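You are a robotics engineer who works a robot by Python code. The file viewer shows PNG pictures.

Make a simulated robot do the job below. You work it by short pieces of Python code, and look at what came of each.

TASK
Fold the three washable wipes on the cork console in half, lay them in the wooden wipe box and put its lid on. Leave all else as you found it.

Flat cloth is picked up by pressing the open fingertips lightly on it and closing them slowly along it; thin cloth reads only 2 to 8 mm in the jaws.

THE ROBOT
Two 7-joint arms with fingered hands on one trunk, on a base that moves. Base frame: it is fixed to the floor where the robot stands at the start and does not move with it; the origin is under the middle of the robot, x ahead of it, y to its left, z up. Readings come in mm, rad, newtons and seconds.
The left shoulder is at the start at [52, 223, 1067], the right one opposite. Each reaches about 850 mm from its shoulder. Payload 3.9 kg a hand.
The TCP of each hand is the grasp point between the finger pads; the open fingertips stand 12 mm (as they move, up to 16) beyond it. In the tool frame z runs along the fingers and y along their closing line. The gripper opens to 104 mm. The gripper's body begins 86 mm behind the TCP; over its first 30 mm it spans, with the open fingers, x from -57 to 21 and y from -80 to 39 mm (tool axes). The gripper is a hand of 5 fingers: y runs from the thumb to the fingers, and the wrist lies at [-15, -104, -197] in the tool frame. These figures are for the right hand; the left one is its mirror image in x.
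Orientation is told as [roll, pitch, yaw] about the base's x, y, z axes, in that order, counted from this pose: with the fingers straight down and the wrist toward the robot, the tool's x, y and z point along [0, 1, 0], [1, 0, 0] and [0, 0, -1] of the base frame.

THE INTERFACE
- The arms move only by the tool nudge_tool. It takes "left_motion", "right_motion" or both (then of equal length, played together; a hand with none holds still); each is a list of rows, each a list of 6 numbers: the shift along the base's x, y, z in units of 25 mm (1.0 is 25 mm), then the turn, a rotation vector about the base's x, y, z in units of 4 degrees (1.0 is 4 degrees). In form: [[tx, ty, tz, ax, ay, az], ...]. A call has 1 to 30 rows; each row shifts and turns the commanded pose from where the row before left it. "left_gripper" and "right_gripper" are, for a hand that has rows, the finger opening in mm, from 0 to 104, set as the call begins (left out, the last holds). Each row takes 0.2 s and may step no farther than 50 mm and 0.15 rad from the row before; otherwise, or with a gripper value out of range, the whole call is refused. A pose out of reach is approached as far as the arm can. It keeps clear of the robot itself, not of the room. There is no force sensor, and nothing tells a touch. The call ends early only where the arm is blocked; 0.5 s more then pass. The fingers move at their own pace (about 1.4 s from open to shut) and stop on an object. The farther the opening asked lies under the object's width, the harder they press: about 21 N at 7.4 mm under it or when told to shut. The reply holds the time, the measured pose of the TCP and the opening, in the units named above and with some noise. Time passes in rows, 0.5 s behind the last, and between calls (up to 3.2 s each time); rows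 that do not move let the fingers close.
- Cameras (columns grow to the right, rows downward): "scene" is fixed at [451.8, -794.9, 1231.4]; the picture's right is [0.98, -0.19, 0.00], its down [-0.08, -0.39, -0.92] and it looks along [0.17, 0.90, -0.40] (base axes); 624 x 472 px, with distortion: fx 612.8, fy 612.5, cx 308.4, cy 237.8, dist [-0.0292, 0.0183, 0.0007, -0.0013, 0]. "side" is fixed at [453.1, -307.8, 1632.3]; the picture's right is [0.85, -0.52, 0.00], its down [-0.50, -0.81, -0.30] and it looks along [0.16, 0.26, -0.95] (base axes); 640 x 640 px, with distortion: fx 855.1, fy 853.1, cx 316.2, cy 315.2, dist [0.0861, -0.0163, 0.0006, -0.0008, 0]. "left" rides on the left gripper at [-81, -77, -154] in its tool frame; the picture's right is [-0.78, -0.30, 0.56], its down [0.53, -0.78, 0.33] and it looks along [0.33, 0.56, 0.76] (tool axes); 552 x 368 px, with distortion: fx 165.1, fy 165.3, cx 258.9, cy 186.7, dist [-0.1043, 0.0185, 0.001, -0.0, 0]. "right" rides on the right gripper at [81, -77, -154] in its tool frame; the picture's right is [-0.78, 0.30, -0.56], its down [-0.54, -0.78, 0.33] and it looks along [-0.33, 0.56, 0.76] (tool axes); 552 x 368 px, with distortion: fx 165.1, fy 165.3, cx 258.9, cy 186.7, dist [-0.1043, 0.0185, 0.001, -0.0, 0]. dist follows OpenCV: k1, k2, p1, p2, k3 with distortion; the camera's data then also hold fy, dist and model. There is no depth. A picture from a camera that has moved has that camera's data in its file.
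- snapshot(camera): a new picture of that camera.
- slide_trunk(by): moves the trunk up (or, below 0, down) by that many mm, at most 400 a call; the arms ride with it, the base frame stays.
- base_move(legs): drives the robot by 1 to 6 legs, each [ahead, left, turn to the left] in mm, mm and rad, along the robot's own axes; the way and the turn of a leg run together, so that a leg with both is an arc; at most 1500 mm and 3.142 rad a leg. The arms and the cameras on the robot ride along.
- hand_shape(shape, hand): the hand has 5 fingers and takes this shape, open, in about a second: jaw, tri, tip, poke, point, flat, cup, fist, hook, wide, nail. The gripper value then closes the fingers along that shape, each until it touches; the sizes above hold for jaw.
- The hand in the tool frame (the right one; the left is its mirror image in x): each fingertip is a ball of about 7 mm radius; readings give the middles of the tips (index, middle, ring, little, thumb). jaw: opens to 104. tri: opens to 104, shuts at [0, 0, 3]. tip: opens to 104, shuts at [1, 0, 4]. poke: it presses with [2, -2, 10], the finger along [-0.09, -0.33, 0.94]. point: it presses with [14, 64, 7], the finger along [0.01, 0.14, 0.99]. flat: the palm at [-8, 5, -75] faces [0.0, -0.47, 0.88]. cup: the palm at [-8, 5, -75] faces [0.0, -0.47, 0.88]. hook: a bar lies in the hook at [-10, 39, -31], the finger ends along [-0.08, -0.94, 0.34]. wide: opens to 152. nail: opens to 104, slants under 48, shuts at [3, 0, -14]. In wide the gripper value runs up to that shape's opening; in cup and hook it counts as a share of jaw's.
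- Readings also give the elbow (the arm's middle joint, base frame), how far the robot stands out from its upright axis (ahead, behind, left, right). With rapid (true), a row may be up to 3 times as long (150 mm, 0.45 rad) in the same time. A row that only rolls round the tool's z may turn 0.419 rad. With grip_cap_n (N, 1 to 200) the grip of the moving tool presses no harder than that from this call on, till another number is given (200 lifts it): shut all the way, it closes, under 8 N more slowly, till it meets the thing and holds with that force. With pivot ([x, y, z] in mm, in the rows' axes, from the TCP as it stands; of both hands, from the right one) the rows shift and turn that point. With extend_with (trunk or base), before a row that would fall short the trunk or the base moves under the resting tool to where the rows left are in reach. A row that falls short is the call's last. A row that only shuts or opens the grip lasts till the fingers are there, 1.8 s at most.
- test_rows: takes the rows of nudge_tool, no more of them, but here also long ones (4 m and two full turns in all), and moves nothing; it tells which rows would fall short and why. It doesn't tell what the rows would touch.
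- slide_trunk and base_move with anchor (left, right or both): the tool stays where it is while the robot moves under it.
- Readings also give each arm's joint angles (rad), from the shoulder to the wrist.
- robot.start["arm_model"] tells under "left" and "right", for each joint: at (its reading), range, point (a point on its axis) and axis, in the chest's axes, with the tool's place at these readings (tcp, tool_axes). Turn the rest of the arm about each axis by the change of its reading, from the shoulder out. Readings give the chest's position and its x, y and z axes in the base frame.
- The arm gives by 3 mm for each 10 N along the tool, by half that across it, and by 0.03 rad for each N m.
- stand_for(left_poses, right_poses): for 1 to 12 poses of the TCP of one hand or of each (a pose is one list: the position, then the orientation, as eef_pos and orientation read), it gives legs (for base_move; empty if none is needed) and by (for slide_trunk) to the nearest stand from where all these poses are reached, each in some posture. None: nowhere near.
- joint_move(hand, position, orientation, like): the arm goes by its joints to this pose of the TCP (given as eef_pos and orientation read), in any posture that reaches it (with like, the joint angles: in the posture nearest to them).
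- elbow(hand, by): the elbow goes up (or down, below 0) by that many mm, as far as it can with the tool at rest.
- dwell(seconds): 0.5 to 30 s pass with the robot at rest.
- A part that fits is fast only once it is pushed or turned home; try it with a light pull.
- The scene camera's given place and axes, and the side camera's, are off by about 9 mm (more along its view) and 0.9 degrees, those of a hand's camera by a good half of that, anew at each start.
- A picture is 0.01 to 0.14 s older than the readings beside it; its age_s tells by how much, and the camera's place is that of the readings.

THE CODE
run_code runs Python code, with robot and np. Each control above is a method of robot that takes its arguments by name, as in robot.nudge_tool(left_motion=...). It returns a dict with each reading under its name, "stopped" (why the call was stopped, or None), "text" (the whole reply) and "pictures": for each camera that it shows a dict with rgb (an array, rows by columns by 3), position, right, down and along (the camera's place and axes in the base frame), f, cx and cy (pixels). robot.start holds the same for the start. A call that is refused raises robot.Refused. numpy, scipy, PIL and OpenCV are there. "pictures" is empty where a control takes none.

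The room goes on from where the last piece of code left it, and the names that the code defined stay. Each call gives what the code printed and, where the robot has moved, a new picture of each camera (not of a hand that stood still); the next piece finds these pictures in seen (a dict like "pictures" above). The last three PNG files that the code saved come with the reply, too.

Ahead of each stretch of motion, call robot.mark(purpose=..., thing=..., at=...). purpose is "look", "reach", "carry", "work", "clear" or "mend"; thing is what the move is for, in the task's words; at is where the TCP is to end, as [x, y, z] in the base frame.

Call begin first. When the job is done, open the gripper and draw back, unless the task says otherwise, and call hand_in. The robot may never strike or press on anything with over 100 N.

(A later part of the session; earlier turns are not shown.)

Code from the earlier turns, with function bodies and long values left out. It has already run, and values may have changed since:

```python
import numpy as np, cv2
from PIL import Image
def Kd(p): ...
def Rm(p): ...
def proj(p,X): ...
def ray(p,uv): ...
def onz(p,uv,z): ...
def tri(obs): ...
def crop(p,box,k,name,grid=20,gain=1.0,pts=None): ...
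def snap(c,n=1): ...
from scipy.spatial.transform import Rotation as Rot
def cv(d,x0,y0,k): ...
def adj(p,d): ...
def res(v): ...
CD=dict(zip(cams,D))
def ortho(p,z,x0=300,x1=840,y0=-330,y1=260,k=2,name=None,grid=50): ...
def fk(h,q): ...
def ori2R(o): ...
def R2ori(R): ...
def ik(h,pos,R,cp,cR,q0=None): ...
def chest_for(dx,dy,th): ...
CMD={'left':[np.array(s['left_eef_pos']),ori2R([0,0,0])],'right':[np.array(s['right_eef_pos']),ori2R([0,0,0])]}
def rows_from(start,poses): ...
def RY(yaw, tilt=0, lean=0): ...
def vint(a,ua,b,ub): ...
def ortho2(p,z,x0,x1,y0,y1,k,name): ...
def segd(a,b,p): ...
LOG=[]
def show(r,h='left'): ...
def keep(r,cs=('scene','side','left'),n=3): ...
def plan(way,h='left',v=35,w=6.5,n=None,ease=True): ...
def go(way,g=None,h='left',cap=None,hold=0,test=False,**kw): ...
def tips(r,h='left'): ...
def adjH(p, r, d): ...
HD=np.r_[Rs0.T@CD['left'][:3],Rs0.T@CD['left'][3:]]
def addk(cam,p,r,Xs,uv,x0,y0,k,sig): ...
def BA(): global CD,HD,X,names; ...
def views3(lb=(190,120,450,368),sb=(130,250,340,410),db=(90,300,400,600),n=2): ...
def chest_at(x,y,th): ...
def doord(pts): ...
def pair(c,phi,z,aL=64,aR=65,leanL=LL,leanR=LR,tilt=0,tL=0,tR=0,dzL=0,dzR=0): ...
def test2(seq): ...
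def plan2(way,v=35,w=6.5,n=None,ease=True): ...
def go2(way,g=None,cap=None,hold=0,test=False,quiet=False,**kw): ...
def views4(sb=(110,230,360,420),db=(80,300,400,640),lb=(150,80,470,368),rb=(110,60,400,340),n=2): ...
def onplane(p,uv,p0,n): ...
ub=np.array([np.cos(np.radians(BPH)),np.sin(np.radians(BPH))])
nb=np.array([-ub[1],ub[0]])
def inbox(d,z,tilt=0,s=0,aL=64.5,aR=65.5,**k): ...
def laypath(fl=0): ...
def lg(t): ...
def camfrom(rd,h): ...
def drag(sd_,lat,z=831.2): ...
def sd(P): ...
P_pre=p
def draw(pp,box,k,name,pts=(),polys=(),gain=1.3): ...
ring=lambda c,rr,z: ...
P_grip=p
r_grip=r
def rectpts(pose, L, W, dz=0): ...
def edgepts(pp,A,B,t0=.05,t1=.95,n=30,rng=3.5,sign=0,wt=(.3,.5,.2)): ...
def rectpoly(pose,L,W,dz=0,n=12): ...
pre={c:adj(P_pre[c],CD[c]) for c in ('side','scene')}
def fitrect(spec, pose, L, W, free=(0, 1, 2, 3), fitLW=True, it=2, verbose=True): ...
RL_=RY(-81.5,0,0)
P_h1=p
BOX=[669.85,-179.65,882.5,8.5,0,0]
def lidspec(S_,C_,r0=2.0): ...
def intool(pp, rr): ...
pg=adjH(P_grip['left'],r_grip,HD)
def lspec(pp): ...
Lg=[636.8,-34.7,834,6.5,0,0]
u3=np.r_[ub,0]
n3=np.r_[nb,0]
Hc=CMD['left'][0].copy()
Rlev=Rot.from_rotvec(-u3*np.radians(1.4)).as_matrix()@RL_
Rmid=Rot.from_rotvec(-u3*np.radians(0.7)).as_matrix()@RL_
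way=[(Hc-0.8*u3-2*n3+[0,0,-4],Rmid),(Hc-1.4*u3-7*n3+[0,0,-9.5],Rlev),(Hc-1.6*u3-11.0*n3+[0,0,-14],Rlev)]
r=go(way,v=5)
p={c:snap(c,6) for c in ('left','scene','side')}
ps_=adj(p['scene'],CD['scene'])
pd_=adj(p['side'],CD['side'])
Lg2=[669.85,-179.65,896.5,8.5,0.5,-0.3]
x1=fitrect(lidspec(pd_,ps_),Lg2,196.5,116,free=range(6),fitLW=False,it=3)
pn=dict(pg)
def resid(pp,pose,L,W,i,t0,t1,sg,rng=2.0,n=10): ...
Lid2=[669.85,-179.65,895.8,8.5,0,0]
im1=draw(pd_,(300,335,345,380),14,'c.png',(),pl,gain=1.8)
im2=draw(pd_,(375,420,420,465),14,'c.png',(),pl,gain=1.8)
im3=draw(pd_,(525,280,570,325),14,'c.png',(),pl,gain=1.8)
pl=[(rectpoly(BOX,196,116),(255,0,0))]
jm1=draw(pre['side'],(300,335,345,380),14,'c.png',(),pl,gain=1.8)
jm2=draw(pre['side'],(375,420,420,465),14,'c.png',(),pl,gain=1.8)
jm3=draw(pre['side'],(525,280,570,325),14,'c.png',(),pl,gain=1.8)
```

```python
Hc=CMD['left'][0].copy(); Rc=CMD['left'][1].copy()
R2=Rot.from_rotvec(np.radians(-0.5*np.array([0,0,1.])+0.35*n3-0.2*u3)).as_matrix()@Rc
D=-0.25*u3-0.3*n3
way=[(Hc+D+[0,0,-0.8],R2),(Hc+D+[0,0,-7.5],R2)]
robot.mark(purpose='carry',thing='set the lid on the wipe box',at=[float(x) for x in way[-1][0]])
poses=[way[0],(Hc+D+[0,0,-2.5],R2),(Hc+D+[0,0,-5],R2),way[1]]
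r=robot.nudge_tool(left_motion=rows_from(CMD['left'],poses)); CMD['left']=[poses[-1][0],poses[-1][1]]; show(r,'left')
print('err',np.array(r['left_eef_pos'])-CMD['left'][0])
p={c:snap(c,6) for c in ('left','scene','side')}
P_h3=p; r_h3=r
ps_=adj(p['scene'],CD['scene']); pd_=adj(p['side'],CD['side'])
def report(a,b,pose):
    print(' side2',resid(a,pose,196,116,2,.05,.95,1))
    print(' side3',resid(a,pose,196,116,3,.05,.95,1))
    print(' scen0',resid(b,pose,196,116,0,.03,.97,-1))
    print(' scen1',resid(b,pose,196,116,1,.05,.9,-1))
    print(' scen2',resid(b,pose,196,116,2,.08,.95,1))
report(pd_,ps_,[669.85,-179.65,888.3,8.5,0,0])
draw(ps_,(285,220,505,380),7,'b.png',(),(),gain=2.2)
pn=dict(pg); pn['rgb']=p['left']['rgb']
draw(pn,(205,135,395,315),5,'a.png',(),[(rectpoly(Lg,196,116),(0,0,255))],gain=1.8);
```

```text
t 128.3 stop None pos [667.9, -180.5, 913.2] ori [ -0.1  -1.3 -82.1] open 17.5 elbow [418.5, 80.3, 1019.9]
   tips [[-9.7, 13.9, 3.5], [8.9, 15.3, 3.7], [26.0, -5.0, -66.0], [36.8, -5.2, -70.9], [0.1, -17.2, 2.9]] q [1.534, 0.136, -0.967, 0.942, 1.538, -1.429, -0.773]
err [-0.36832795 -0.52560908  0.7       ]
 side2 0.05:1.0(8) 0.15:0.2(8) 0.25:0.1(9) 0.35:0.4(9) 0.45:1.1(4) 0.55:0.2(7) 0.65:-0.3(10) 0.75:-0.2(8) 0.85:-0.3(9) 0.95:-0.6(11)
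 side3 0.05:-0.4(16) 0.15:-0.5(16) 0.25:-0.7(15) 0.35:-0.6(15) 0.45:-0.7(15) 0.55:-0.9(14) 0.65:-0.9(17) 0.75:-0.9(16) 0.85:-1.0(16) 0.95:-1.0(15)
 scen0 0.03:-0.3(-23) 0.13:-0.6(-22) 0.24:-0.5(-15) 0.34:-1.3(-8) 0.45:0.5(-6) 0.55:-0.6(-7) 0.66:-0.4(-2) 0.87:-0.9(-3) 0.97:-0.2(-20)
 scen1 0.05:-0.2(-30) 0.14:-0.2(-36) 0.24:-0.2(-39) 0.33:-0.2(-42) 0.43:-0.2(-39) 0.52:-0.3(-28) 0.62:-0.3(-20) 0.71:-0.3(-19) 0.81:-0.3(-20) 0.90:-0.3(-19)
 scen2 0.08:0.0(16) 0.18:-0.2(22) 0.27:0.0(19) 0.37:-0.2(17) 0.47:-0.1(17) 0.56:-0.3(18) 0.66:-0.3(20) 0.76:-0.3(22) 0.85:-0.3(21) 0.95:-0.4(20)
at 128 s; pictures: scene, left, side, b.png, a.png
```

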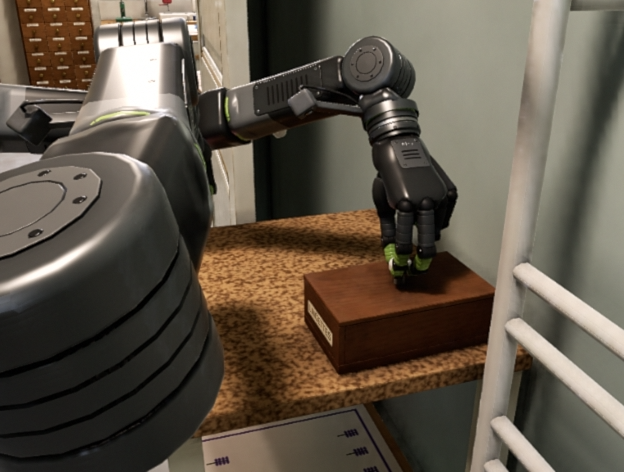

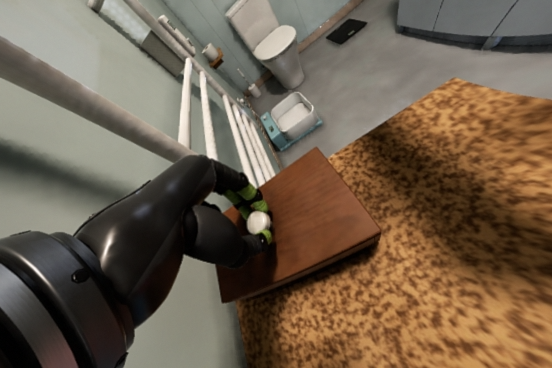

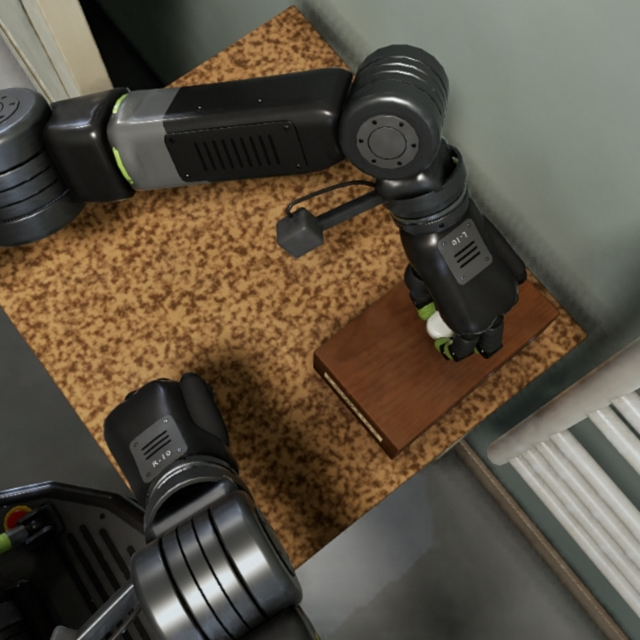

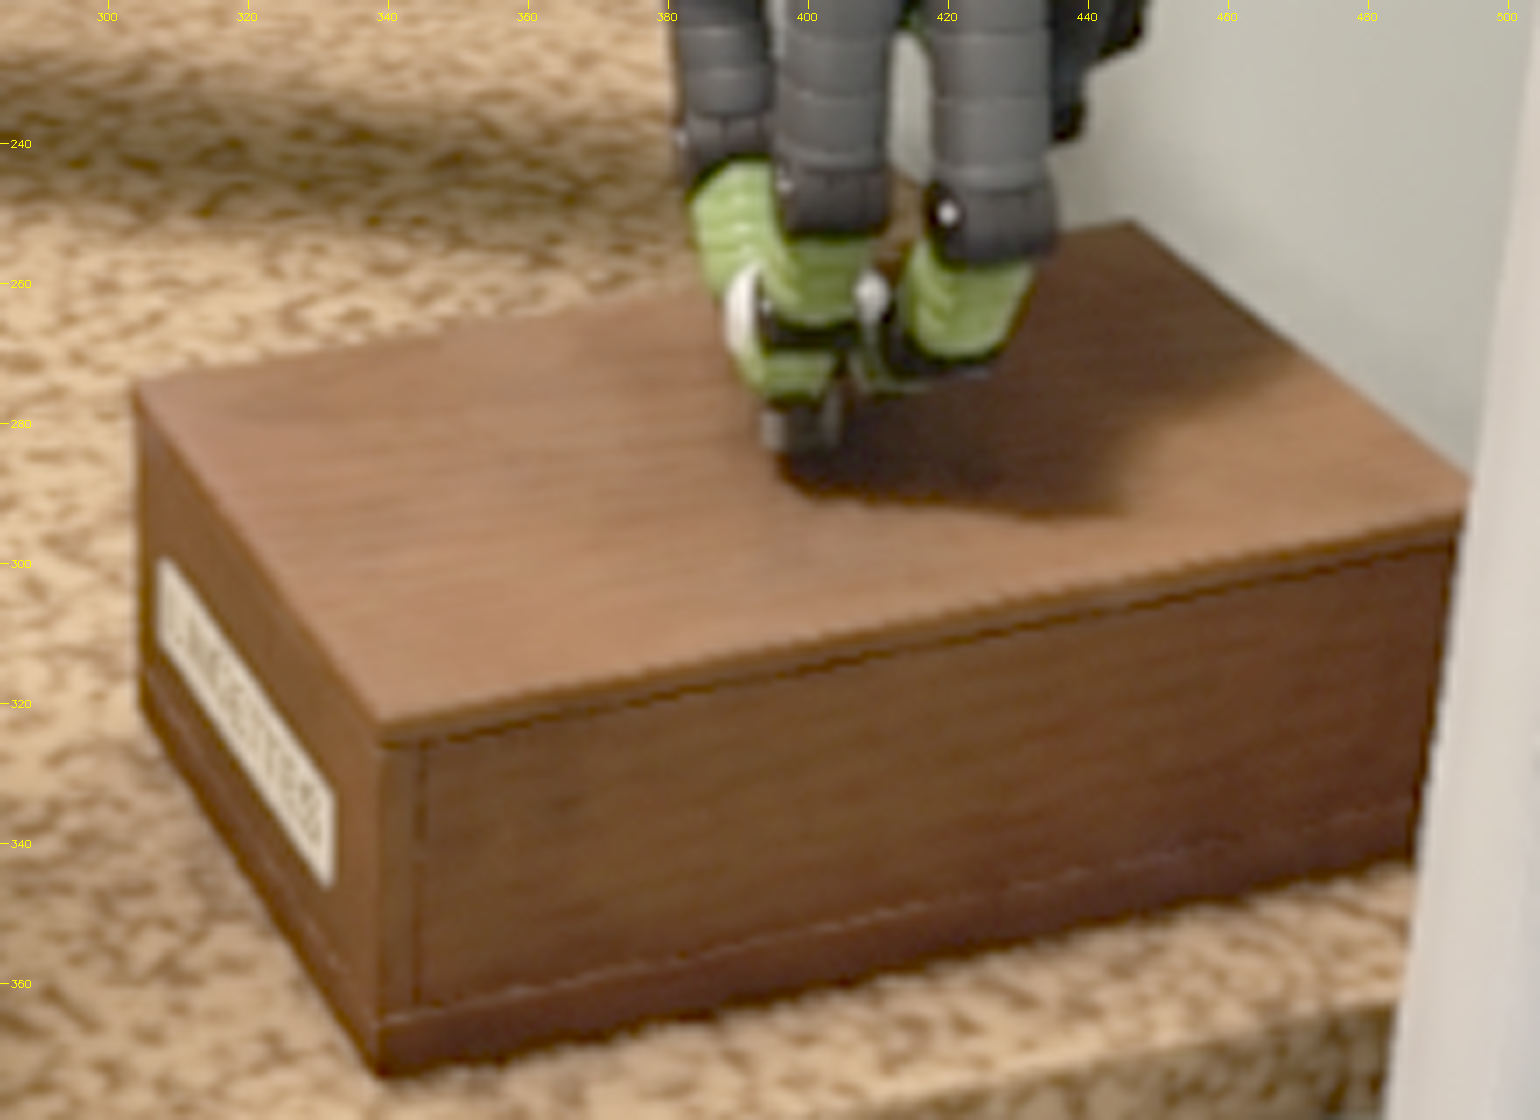

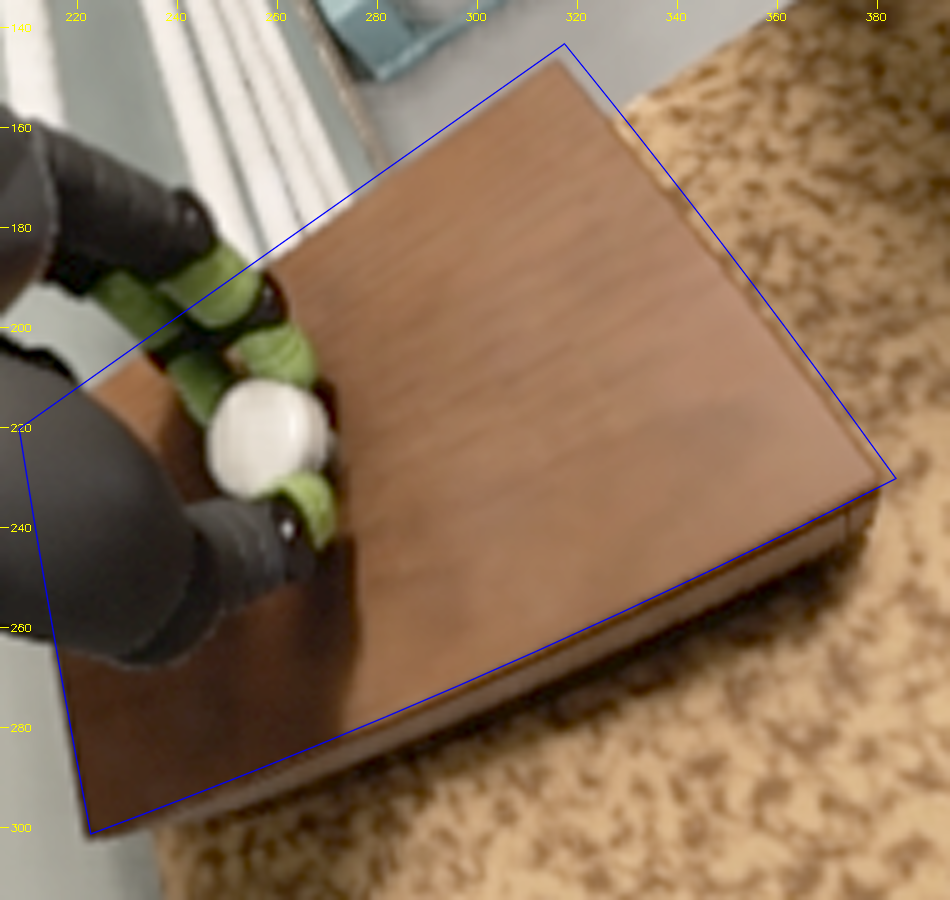

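```python
Hs=CMD['left'][0].copy()
robot.mark(purpose='work',thing='press the lid home on the wipe box',at=[float(x) for x in Hs+[0,0,-5.5]])
r=go([(Hs+[0,0,-5.5],R2)],n=3)
p={c:snap(c,6) for c in ('left','scene','side')}
P_h4=p; r_h4=r
ps_=adj(p['scene'],CD['scene']); pd_=adj(p['side'],CD['side'])
report(pd_,ps_,[669.85,-179.65,888.3,8.5,0,0])
draw(ps_,(285,220,505,380),7,'b.png',(),(),gain=2.2)
pn=dict(pg); pn['rgb']=p['left']['rgb']
draw(pn,(205,135,395,315),5,'a.png',(),[(rectpoly(Lg,196,116),(0,0,255))],gain=1.8);
```

```text
t 129.0 stop None pos [667.7, -180.5, 914.3] ori [ -0.1  -1.5 -82.2] open 17.6 elbow [418.4, 82.1, 1018.5]
   tips [[-9.7, 13.9, 3.5], [8.9, 15.3, 3.7], [26.0, -5.0, -66.0], [36.8, -5.2, -70.9], [0.1, -17.2, 2.9]] q [1.532, 0.133, -0.967, 0.937, 1.536, -1.426, -0.778]
   err [-0.6 -0.5  7.3] [ 0.15 -0.28 -0.16]
 side2 0.05:1.1(9) 0.15:0.6(8) 0.25:0.6(8) 0.35:0.7(9) 0.45:1.0(6) 0.55:0.8(6) 0.65:0.2(9) 0.75:0.4(7) 0.85:0.3(7) 0.95:0.4(6)
 side3 0.05:-0.4(14) 0.15:-0.6(15) 0.25:-0.7(14) 0.35:-0.6(14) 0.45:-0.8(14) 0.55:-0.9(15) 0.65:-0.9(15) 0.75:-0.8(13) 0.85:-0.9(14) 0.95:-0.8(12)
 scen0 0.03:-0.5(-23) 0.13:-0.6(-22) 0.24:-1.2(-16) 0.34:-1.3(-9) 0.45:0.4(-6) 0.55:-0.7(-6) 0.66:0.2(-2) 0.87:-0.5(-3) 0.97:-0.2(-21)
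 scen1 0.05:-0.2(-32) 0.14:-0.2(-36) 0.24:-0.2(-40) 0.33:-0.2(-43) 0.43:-0.2(-40) 0.52:-0.3(-28) 0.62:-0.3(-20) 0.71:-0.3(-19) 0.81:-0.3(-19) 0.90:-0.4(-19)
 scen2 0.08:0.3(17) 0.18:-0.1(22) 0.27:0.1(19) 0.37:-0.1(18) 0.47:0.1(16) 0.56:-0.2(18) 0.66:-0.1(20) 0.76:-0.2(22) 0.85:-0.2(20) 0.95:-0.2(19)
at 129 s; pictures: scene, side, b.png, a.png
```

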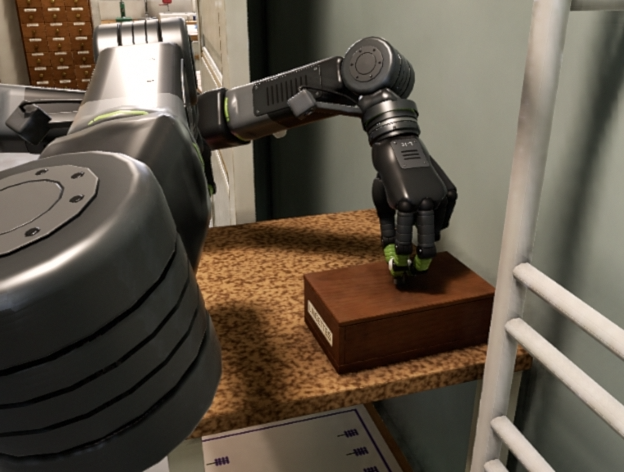

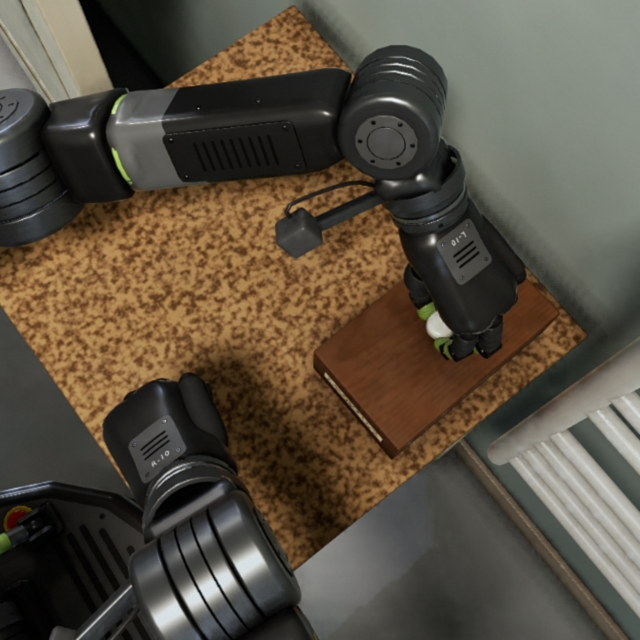

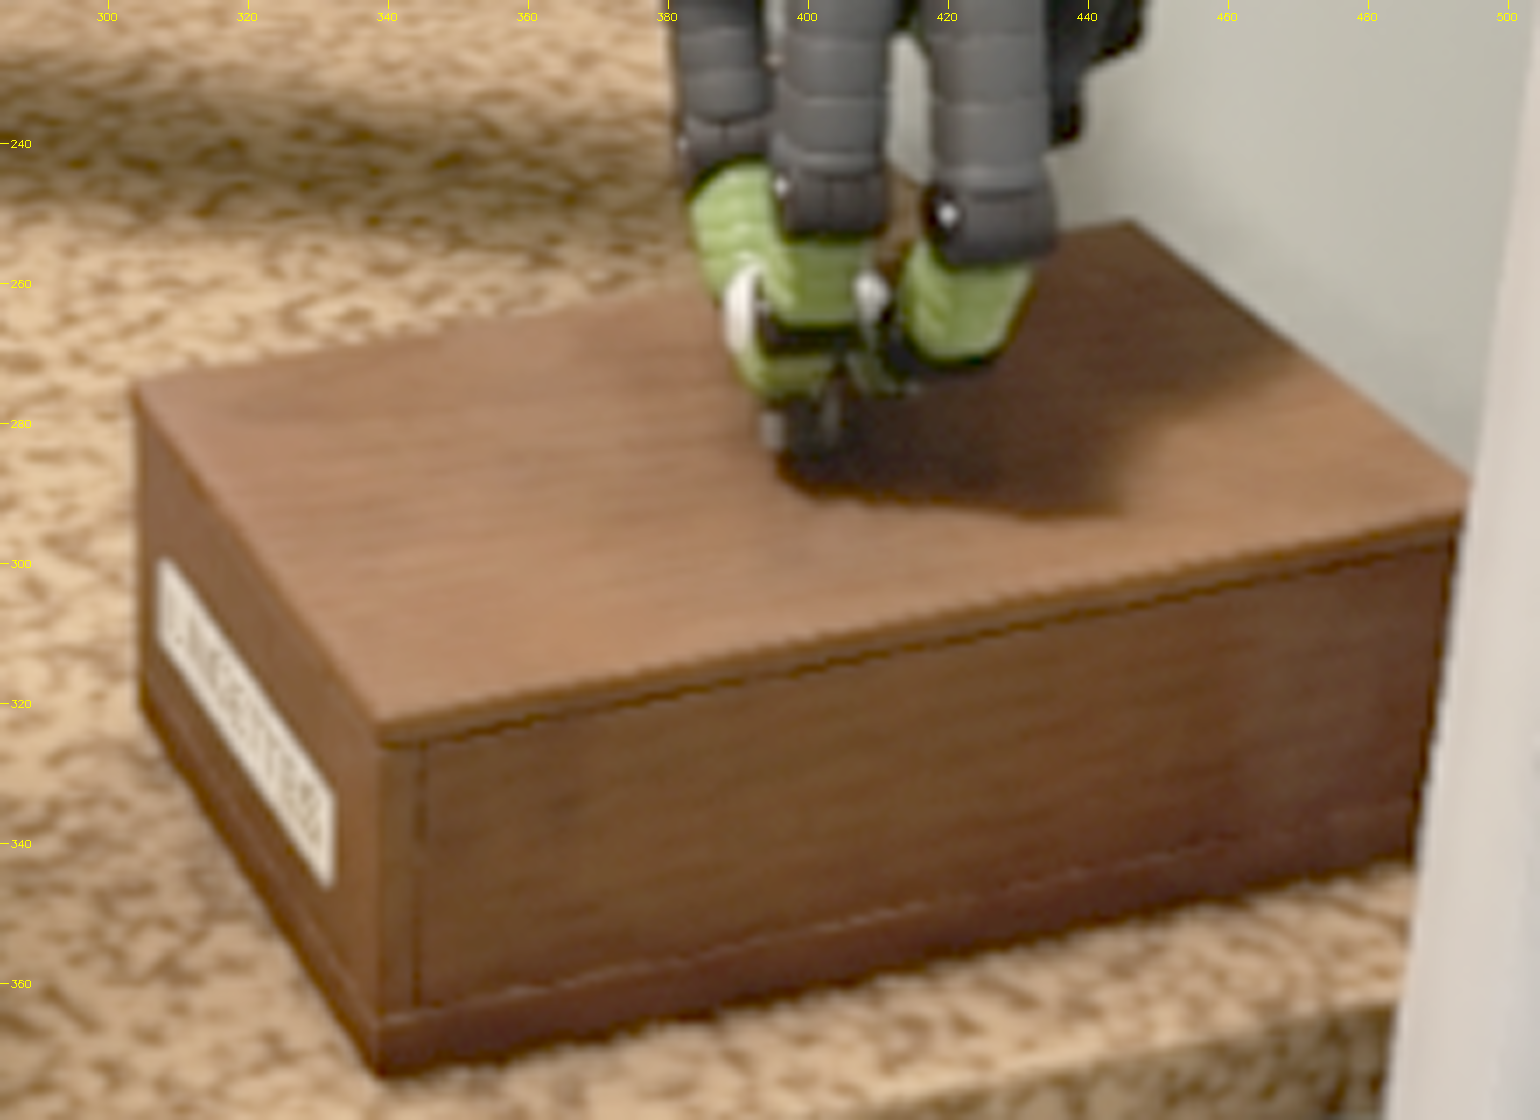

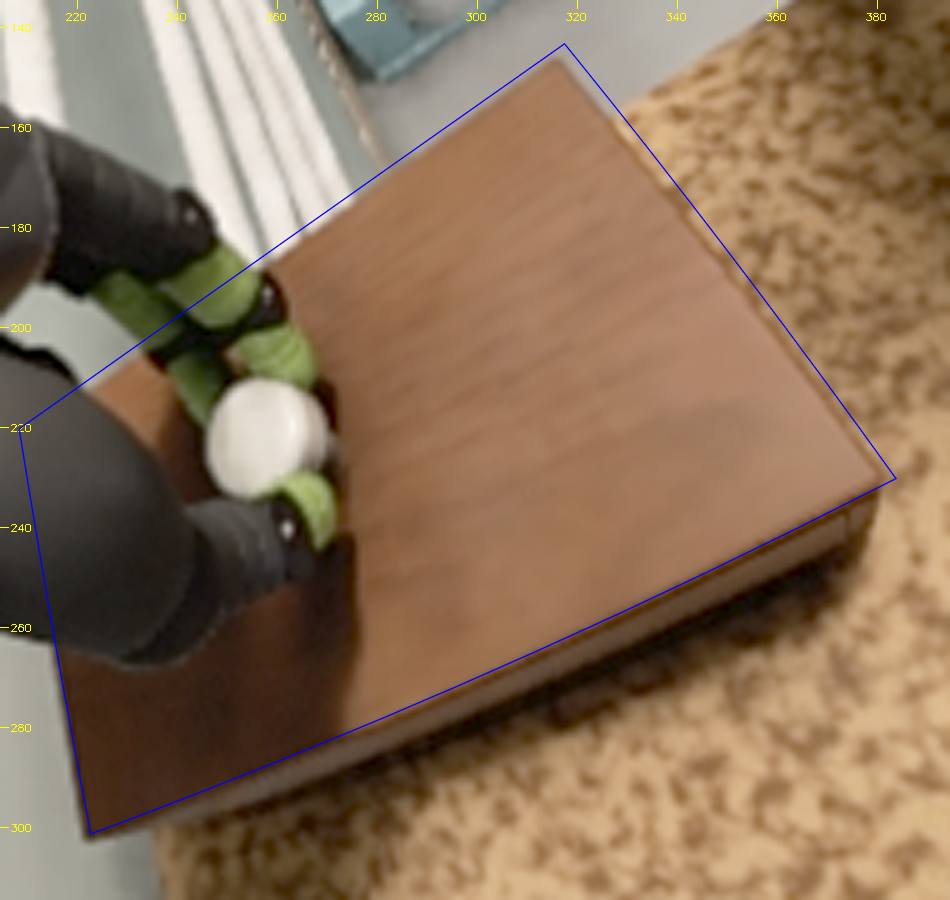

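```python
robot.mark(purpose='work',thing='light pull on the lid to check its seat',at=[float(x) for x in Hs+[0,0,3]])
r=go([(Hs+[0,0,3.0],R2)],n=3)
p={c:snap(c,6) for c in ('left','scene','side')}
P_h5=p; r_h5=r
ps_=adj(p['scene'],CD['scene']); pd_=adj(p['side'],CD['side'])
report(pd_,ps_,[669.85,-179.65,888.3,8.5,0,0])
a=crop(P_h4['scene'],(295,260,420,380),7,'b.png',gain=2.2); b=crop(p['scene'],(295,260,420,380),7,'b.png',gain=2.2)
Image.fromarray(np.hstack([a,b])).save('b.png')
```

```text
t 130.1 stop None pos [667.7, -179.1, 915.8] ori [ -0.2  -1.3 -82.1] open 17.5 elbow [419.9, 78.2, 1022.8]
   tips [[-9.7, 13.9, 3.5], [8.9, 15.3, 3.7], [26.0, -5.0, -66.0], [36.8, -5.2, -70.9], [0.1, -17.2, 2.9]] q [1.538, 0.136, -0.963, 0.942, 1.536, -1.435, -0.77]
   err [-0.6  0.9  0.3] [ 0.3  -0.09 -0.11]
 side2 0.05:1.8(8) 0.15:1.2(10) 0.25:1.2(10) 0.35:1.4(8) 0.45:1.6(8) 0.55:1.5(8) 0.65:1.1(9) 0.75:1.4(10) 0.85:1.2(8) 0.95:1.1(10)
 side3 0.05:-0.3(15) 0.15:-0.4(15) 0.25:-0.5(14) 0.35:-0.6(14) 0.45:-0.5(13) 0.55:-0.6(15) 0.65:-0.7(15) 0.75:-0.7(13) 0.85:-0.6(13) 0.95:-0.6(13)
 scen0 0.03:-1.6(-23) 0.13:-1.7(-27) 0.24:-1.6(-23) 0.45:0.6(-4) 0.55:-1.9(-5) 0.66:1.6(-3) 0.76:0.9(0)
 scen1 0.05:-1.4(-32) 0.14:-1.4(-38) 0.24:-1.4(-40) 0.33:-1.4(-40) 0.43:-1.5(-39) 0.52:-1.5(-28) 0.62:-1.6(-21) 0.71:-1.6(-19) 0.81:-1.6(-17) 0.90:-1.6(-18)
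 scen2 0.18:1.8(21) 0.27:1.9(18) 0.47:1.8(16) 0.56:1.7(16) 0.66:1.6(23) 0.76:1.5(21) 0.85:1.3(22) 0.95:1.5(20)
at 130 s; pictures: scene, side, b.png
```

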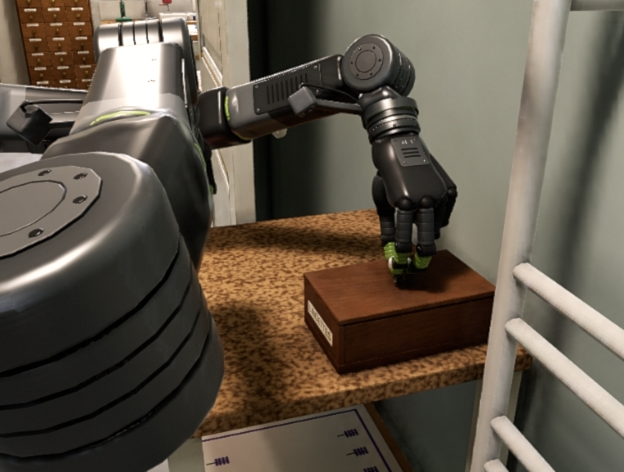

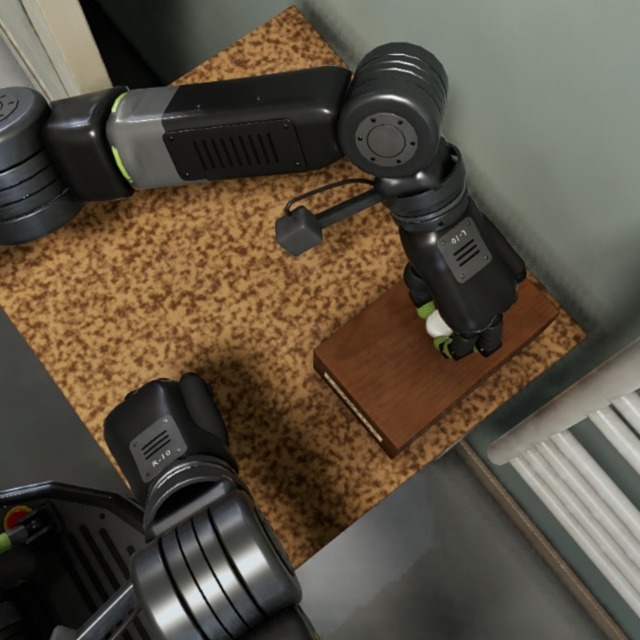

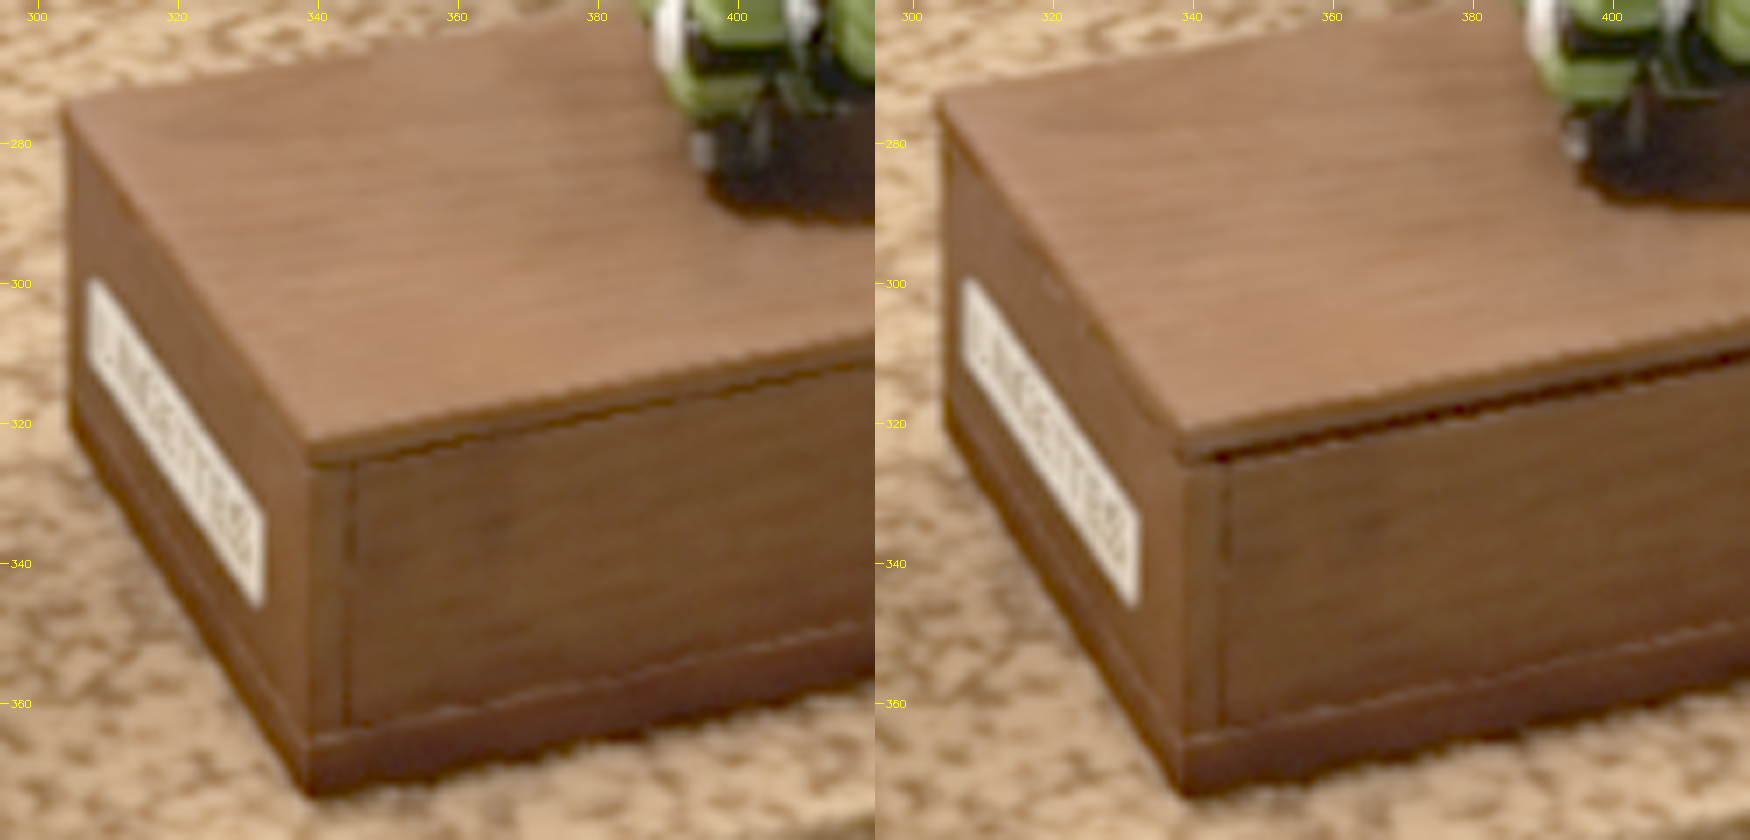

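```python
robot.mark(purpose='work',thing='press the lid home on the wipe box',at=[float(x) for x in Hs+[0,0,-0.8]])
poses=[(Hs+[0,0,dz],R2) for dz in (-0.5,-4.5,-8.5,-8.5,-4.5,-0.8)]
r=robot.nudge_tool(left_motion=rows_from(CMD['left'],poses)); CMD['left']=[poses[-1][0],poses[-1][1]]; show(r,'left')
print('err',np.array(r['left_eef_pos'])-CMD['left'][0])
p={c:snap(c,6) for c in ('left','scene','side')}
P_h6=p
ps_=adj(p['scene'],CD['scene']); pd_=adj(p['side'],CD['side'])
report(pd_,ps_,[669.85,-179.65,888.3,8.5,0,0])
draw(ps_,(285,220,505,380),7,'b.png',(),(),gain=2.2);
```

```text
t 131.6 stop None pos [667.8, -180.6, 913.9] ori [ -0.5  -1.3 -82.2] open 17.5 elbow [422.0, 79.2, 1019.9]
   tips [[-9.7, 13.9, 3.5], [8.9, 15.3, 3.7], [26.0, -5.0, -66.0], [36.8, -5.2, -70.9], [-0.6, -17.3, 2.7]] q [1.536, 0.127, -0.96, 0.927, 1.534, -1.436, -0.778]
err [-0.46832795 -0.62560908  2.2       ]
 side2 0.05:1.2(9) 0.15:0.6(9) 0.25:0.6(8) 0.35:0.7(9) 0.45:1.0(6) 0.55:0.8(6) 0.65:0.3(9) 0.75:0.5(7) 0.85:0.2(7) 0.95:0.6(6)
 side3 0.05:-0.4(16) 0.15:-0.5(16) 0.25:-0.6(15) 0.35:-0.6(16) 0.45:-0.7(15) 0.55:-0.8(15) 0.65:-0.9(18) 0.75:-0.8(15) 0.85:-0.9(16) 0.95:-0.9(15)
 scen0 0.03:-0.5(-22) 0.13:-0.6(-22) 0.24:-0.9(-16) 0.34:-1.4(-8) 0.45:0.7(-5) 0.55:-0.6(-6) 0.66:-0.4(-3) 0.87:-0.3(-3) 0.97:-0.2(-20)
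 scen1 0.05:-0.3(-29) 0.14:-0.2(-35) 0.24:-0.2(-38) 0.33:-0.2(-42) 0.43:-0.2(-40) 0.52:-0.3(-29) 0.62:-0.3(-23) 0.71:-0.3(-19) 0.81:-0.3(-20) 0.90:-0.4(-19)
 scen2 0.08:0.2(17) 0.18:-0.1(22) 0.27:0.1(18) 0.37:-0.1(17) 0.47:0.1(16) 0.56:-0.2(17) 0.66:-0.1(21) 0.76:-0.2(22) 0.85:-0.2(21) 0.95:-0.2(19)
at 132 s; pictures: scene, side, b.png
```

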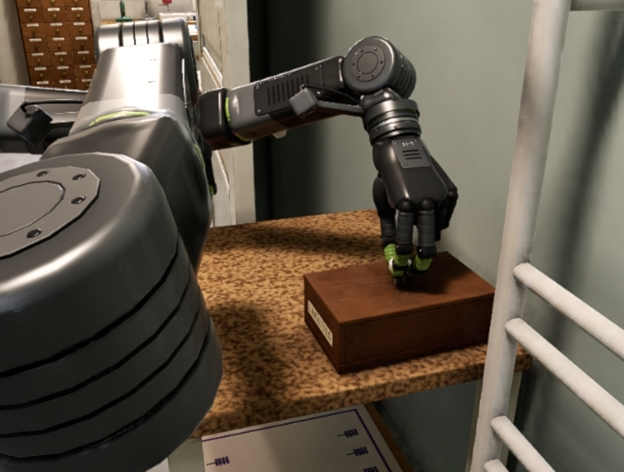

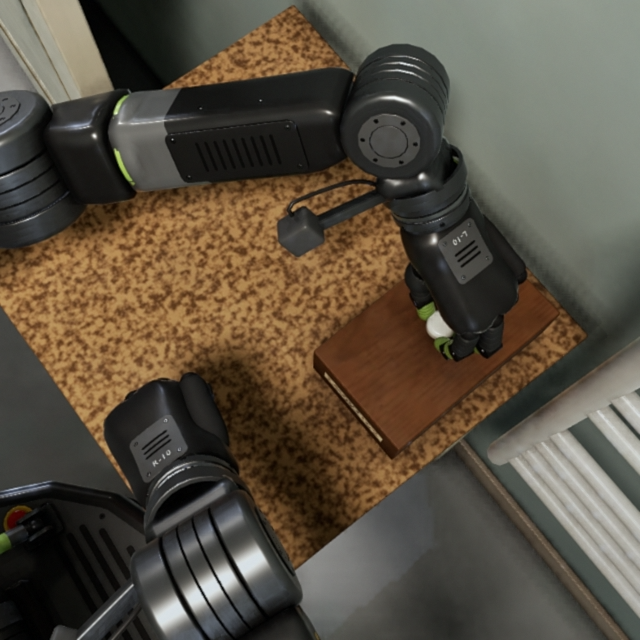

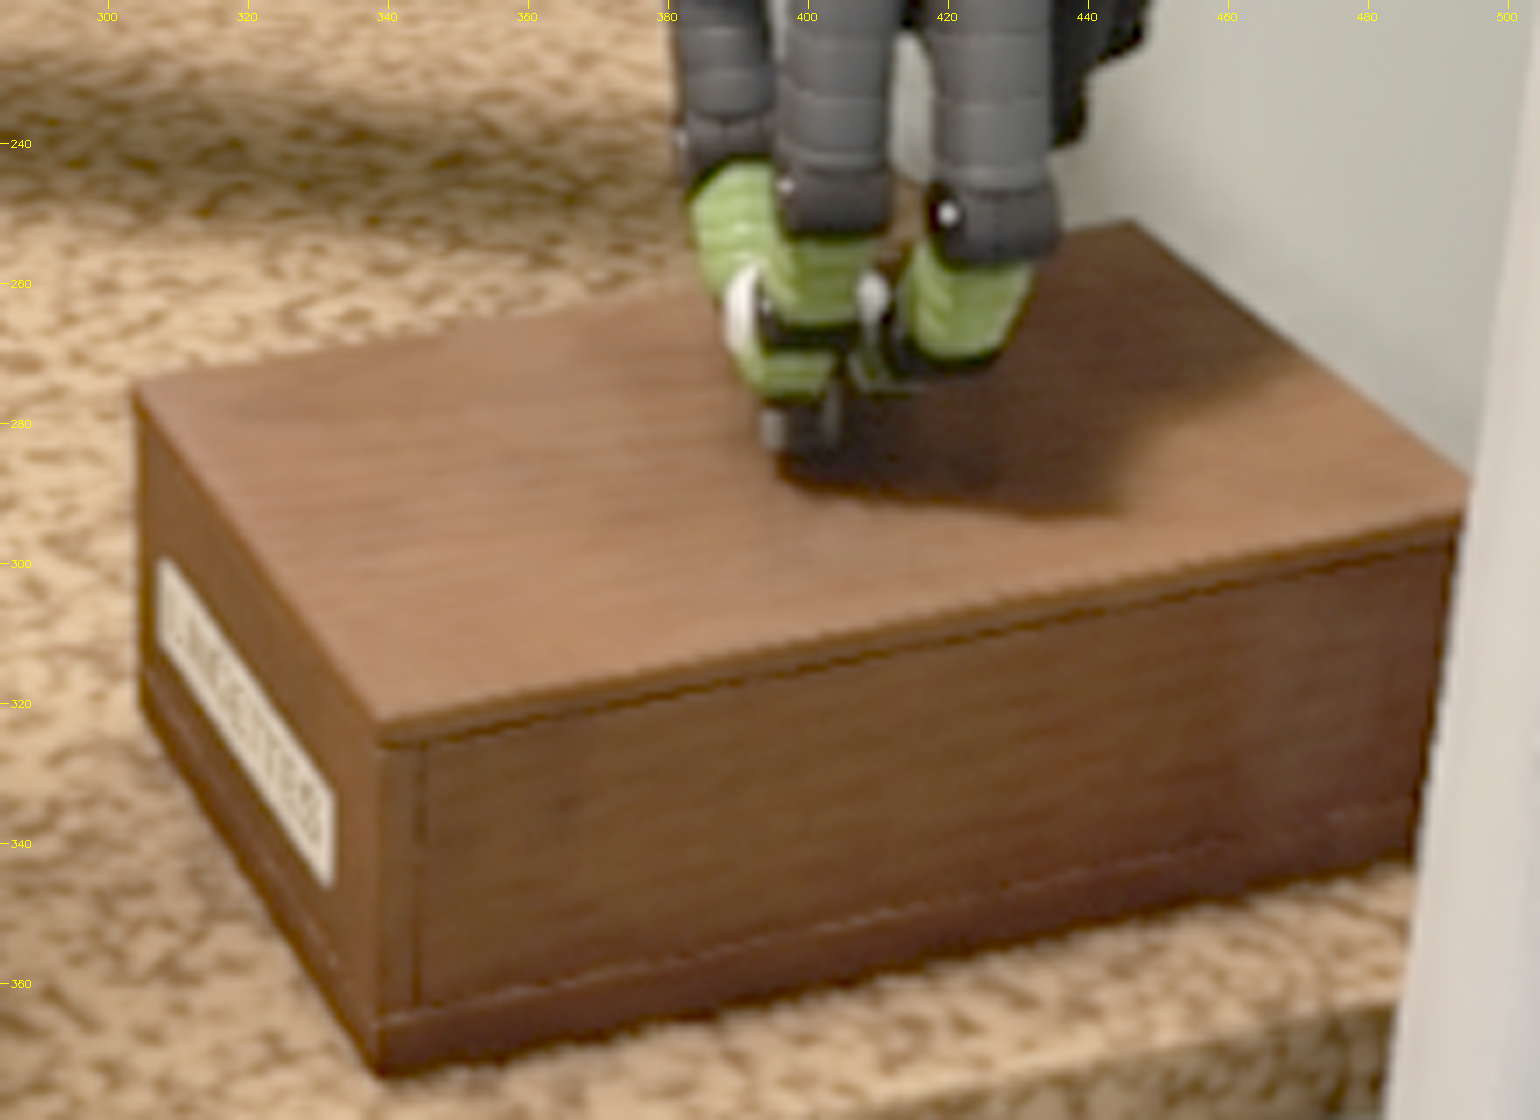

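```python
Hc=CMD['left'][0].copy(); Rr=CMD['right'][1].copy(); Pr=CMD['right'][0].copy()
way=[{'left':(Hc+[0,0,38],R2),'right':(Pr+[-10,0,10],Rr)},
     {'left':(np.array([600,-135,1010.]),RY(-80,0,10)),'right':(Pr+[-35,-5,35],Rr)}]
ps=plan2(way,v=24)
seq={h:[tuple(CMD[h])]*3+ps[h] for h in ('left','right')}
q1,e,pts=ik('left',way[-1]['left'][0],way[-1]['left'][1],np.array(r['chest position']),np.array(r['chest axes']).T,np.array(r['left_joint angles']))
print(e,pts[3].round(),doord(pts))
rows={h+'_motion':rows_from(CMD[h],seq[h]) for h in seq}
t=robot.test_rows(**rows); print(t['text'].split('\n')[0])
if 'every row is in reach' in t['text'] and min(doord(pts))>125:
    robot.mark(purpose='clear',thing='let go of the lid and draw back',at=[600.,-135.,1010.])
    r=robot.nudge_tool(left_gripper=70,right_gripper=70,**rows); LOG.append(r)
    for h in seq: CMD[h]=[np.array(seq[h][-1][0]),seq[h][-1][1]]
    print(r['stopped'],r['left_eef_pos'],r['left_opening'],r['right_eef_pos'],r['right_opening'])
    p={c:snap(c,6) for c in ('scene','side')}
    ps_=adj(p['scene'],CD['scene']); pd_=adj(p['side'],CD['side'])
    report(pd_,ps_,[669.85,-179.65,888.3,8.5,0,0])
    draw(ps_,(285,220,505,380),7,'b.png',(),(),gain=2.2)
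    draw(pd_,(290,200,590,470),4,'c.png',(),(),gain=1.5)
```

```text
0.0015759325857720072 [ 403.  160. 1038.] (156, 134)
every row is in reach
None [601.3, -134.7, 1010.2] 69.8 [389.5, -174.6, 990.3] 71.5
 side2 0.05:1.2(8) 0.15:0.5(8) 0.25:0.4(8) 0.35:0.5(9) 0.45:1.0(7) 0.55:0.6(8) 0.65:0.2(10) 0.75:0.2(9) 0.85:0.0(9) 0.95:-0.3(11)
 side3 0.05:-0.3(16) 0.15:-0.4(16) 0.25:-0.4(14) 0.35:-0.4(13) 0.45:-0.6(14) 0.55:-0.7(16) 0.65:-0.7(15) 0.75:-0.7(13) 0.85:-0.7(14) 0.95:-0.7(12)
 scen0 0.03:-0.4(-23) 0.13:-0.6(-21) 0.24:-1.7(-11) 0.45:0.7(-2) 0.55:-0.3(-15) 0.66:0.7(0) 0.87:-0.2(-6) 0.97:-0.3(-19)
 scen1 0.05:-0.4(-20) 0.14:-0.3(-23) 0.24:-0.4(-24) 0.33:-0.4(-23) 0.43:-0.4(-21) 0.52:-0.4(-20) 0.62:-0.4(-21) 0.71:-0.4(-19) 0.81:-0.4(-20) 0.90:-0.4(-19)
 scen2 0.08:0.3(17) 0.18:-0.1(22) 0.27:0.1(19) 0.37:-0.1(18) 0.47:0.2(18) 0.56:-0.1(19) 0.66:-0.1(20) 0.76:-0.2(23) 0.85:-0.2(21) 0.95:-0.2(21)
at 136 s; pictures: scene, right, left, side, b.png, c.png
```

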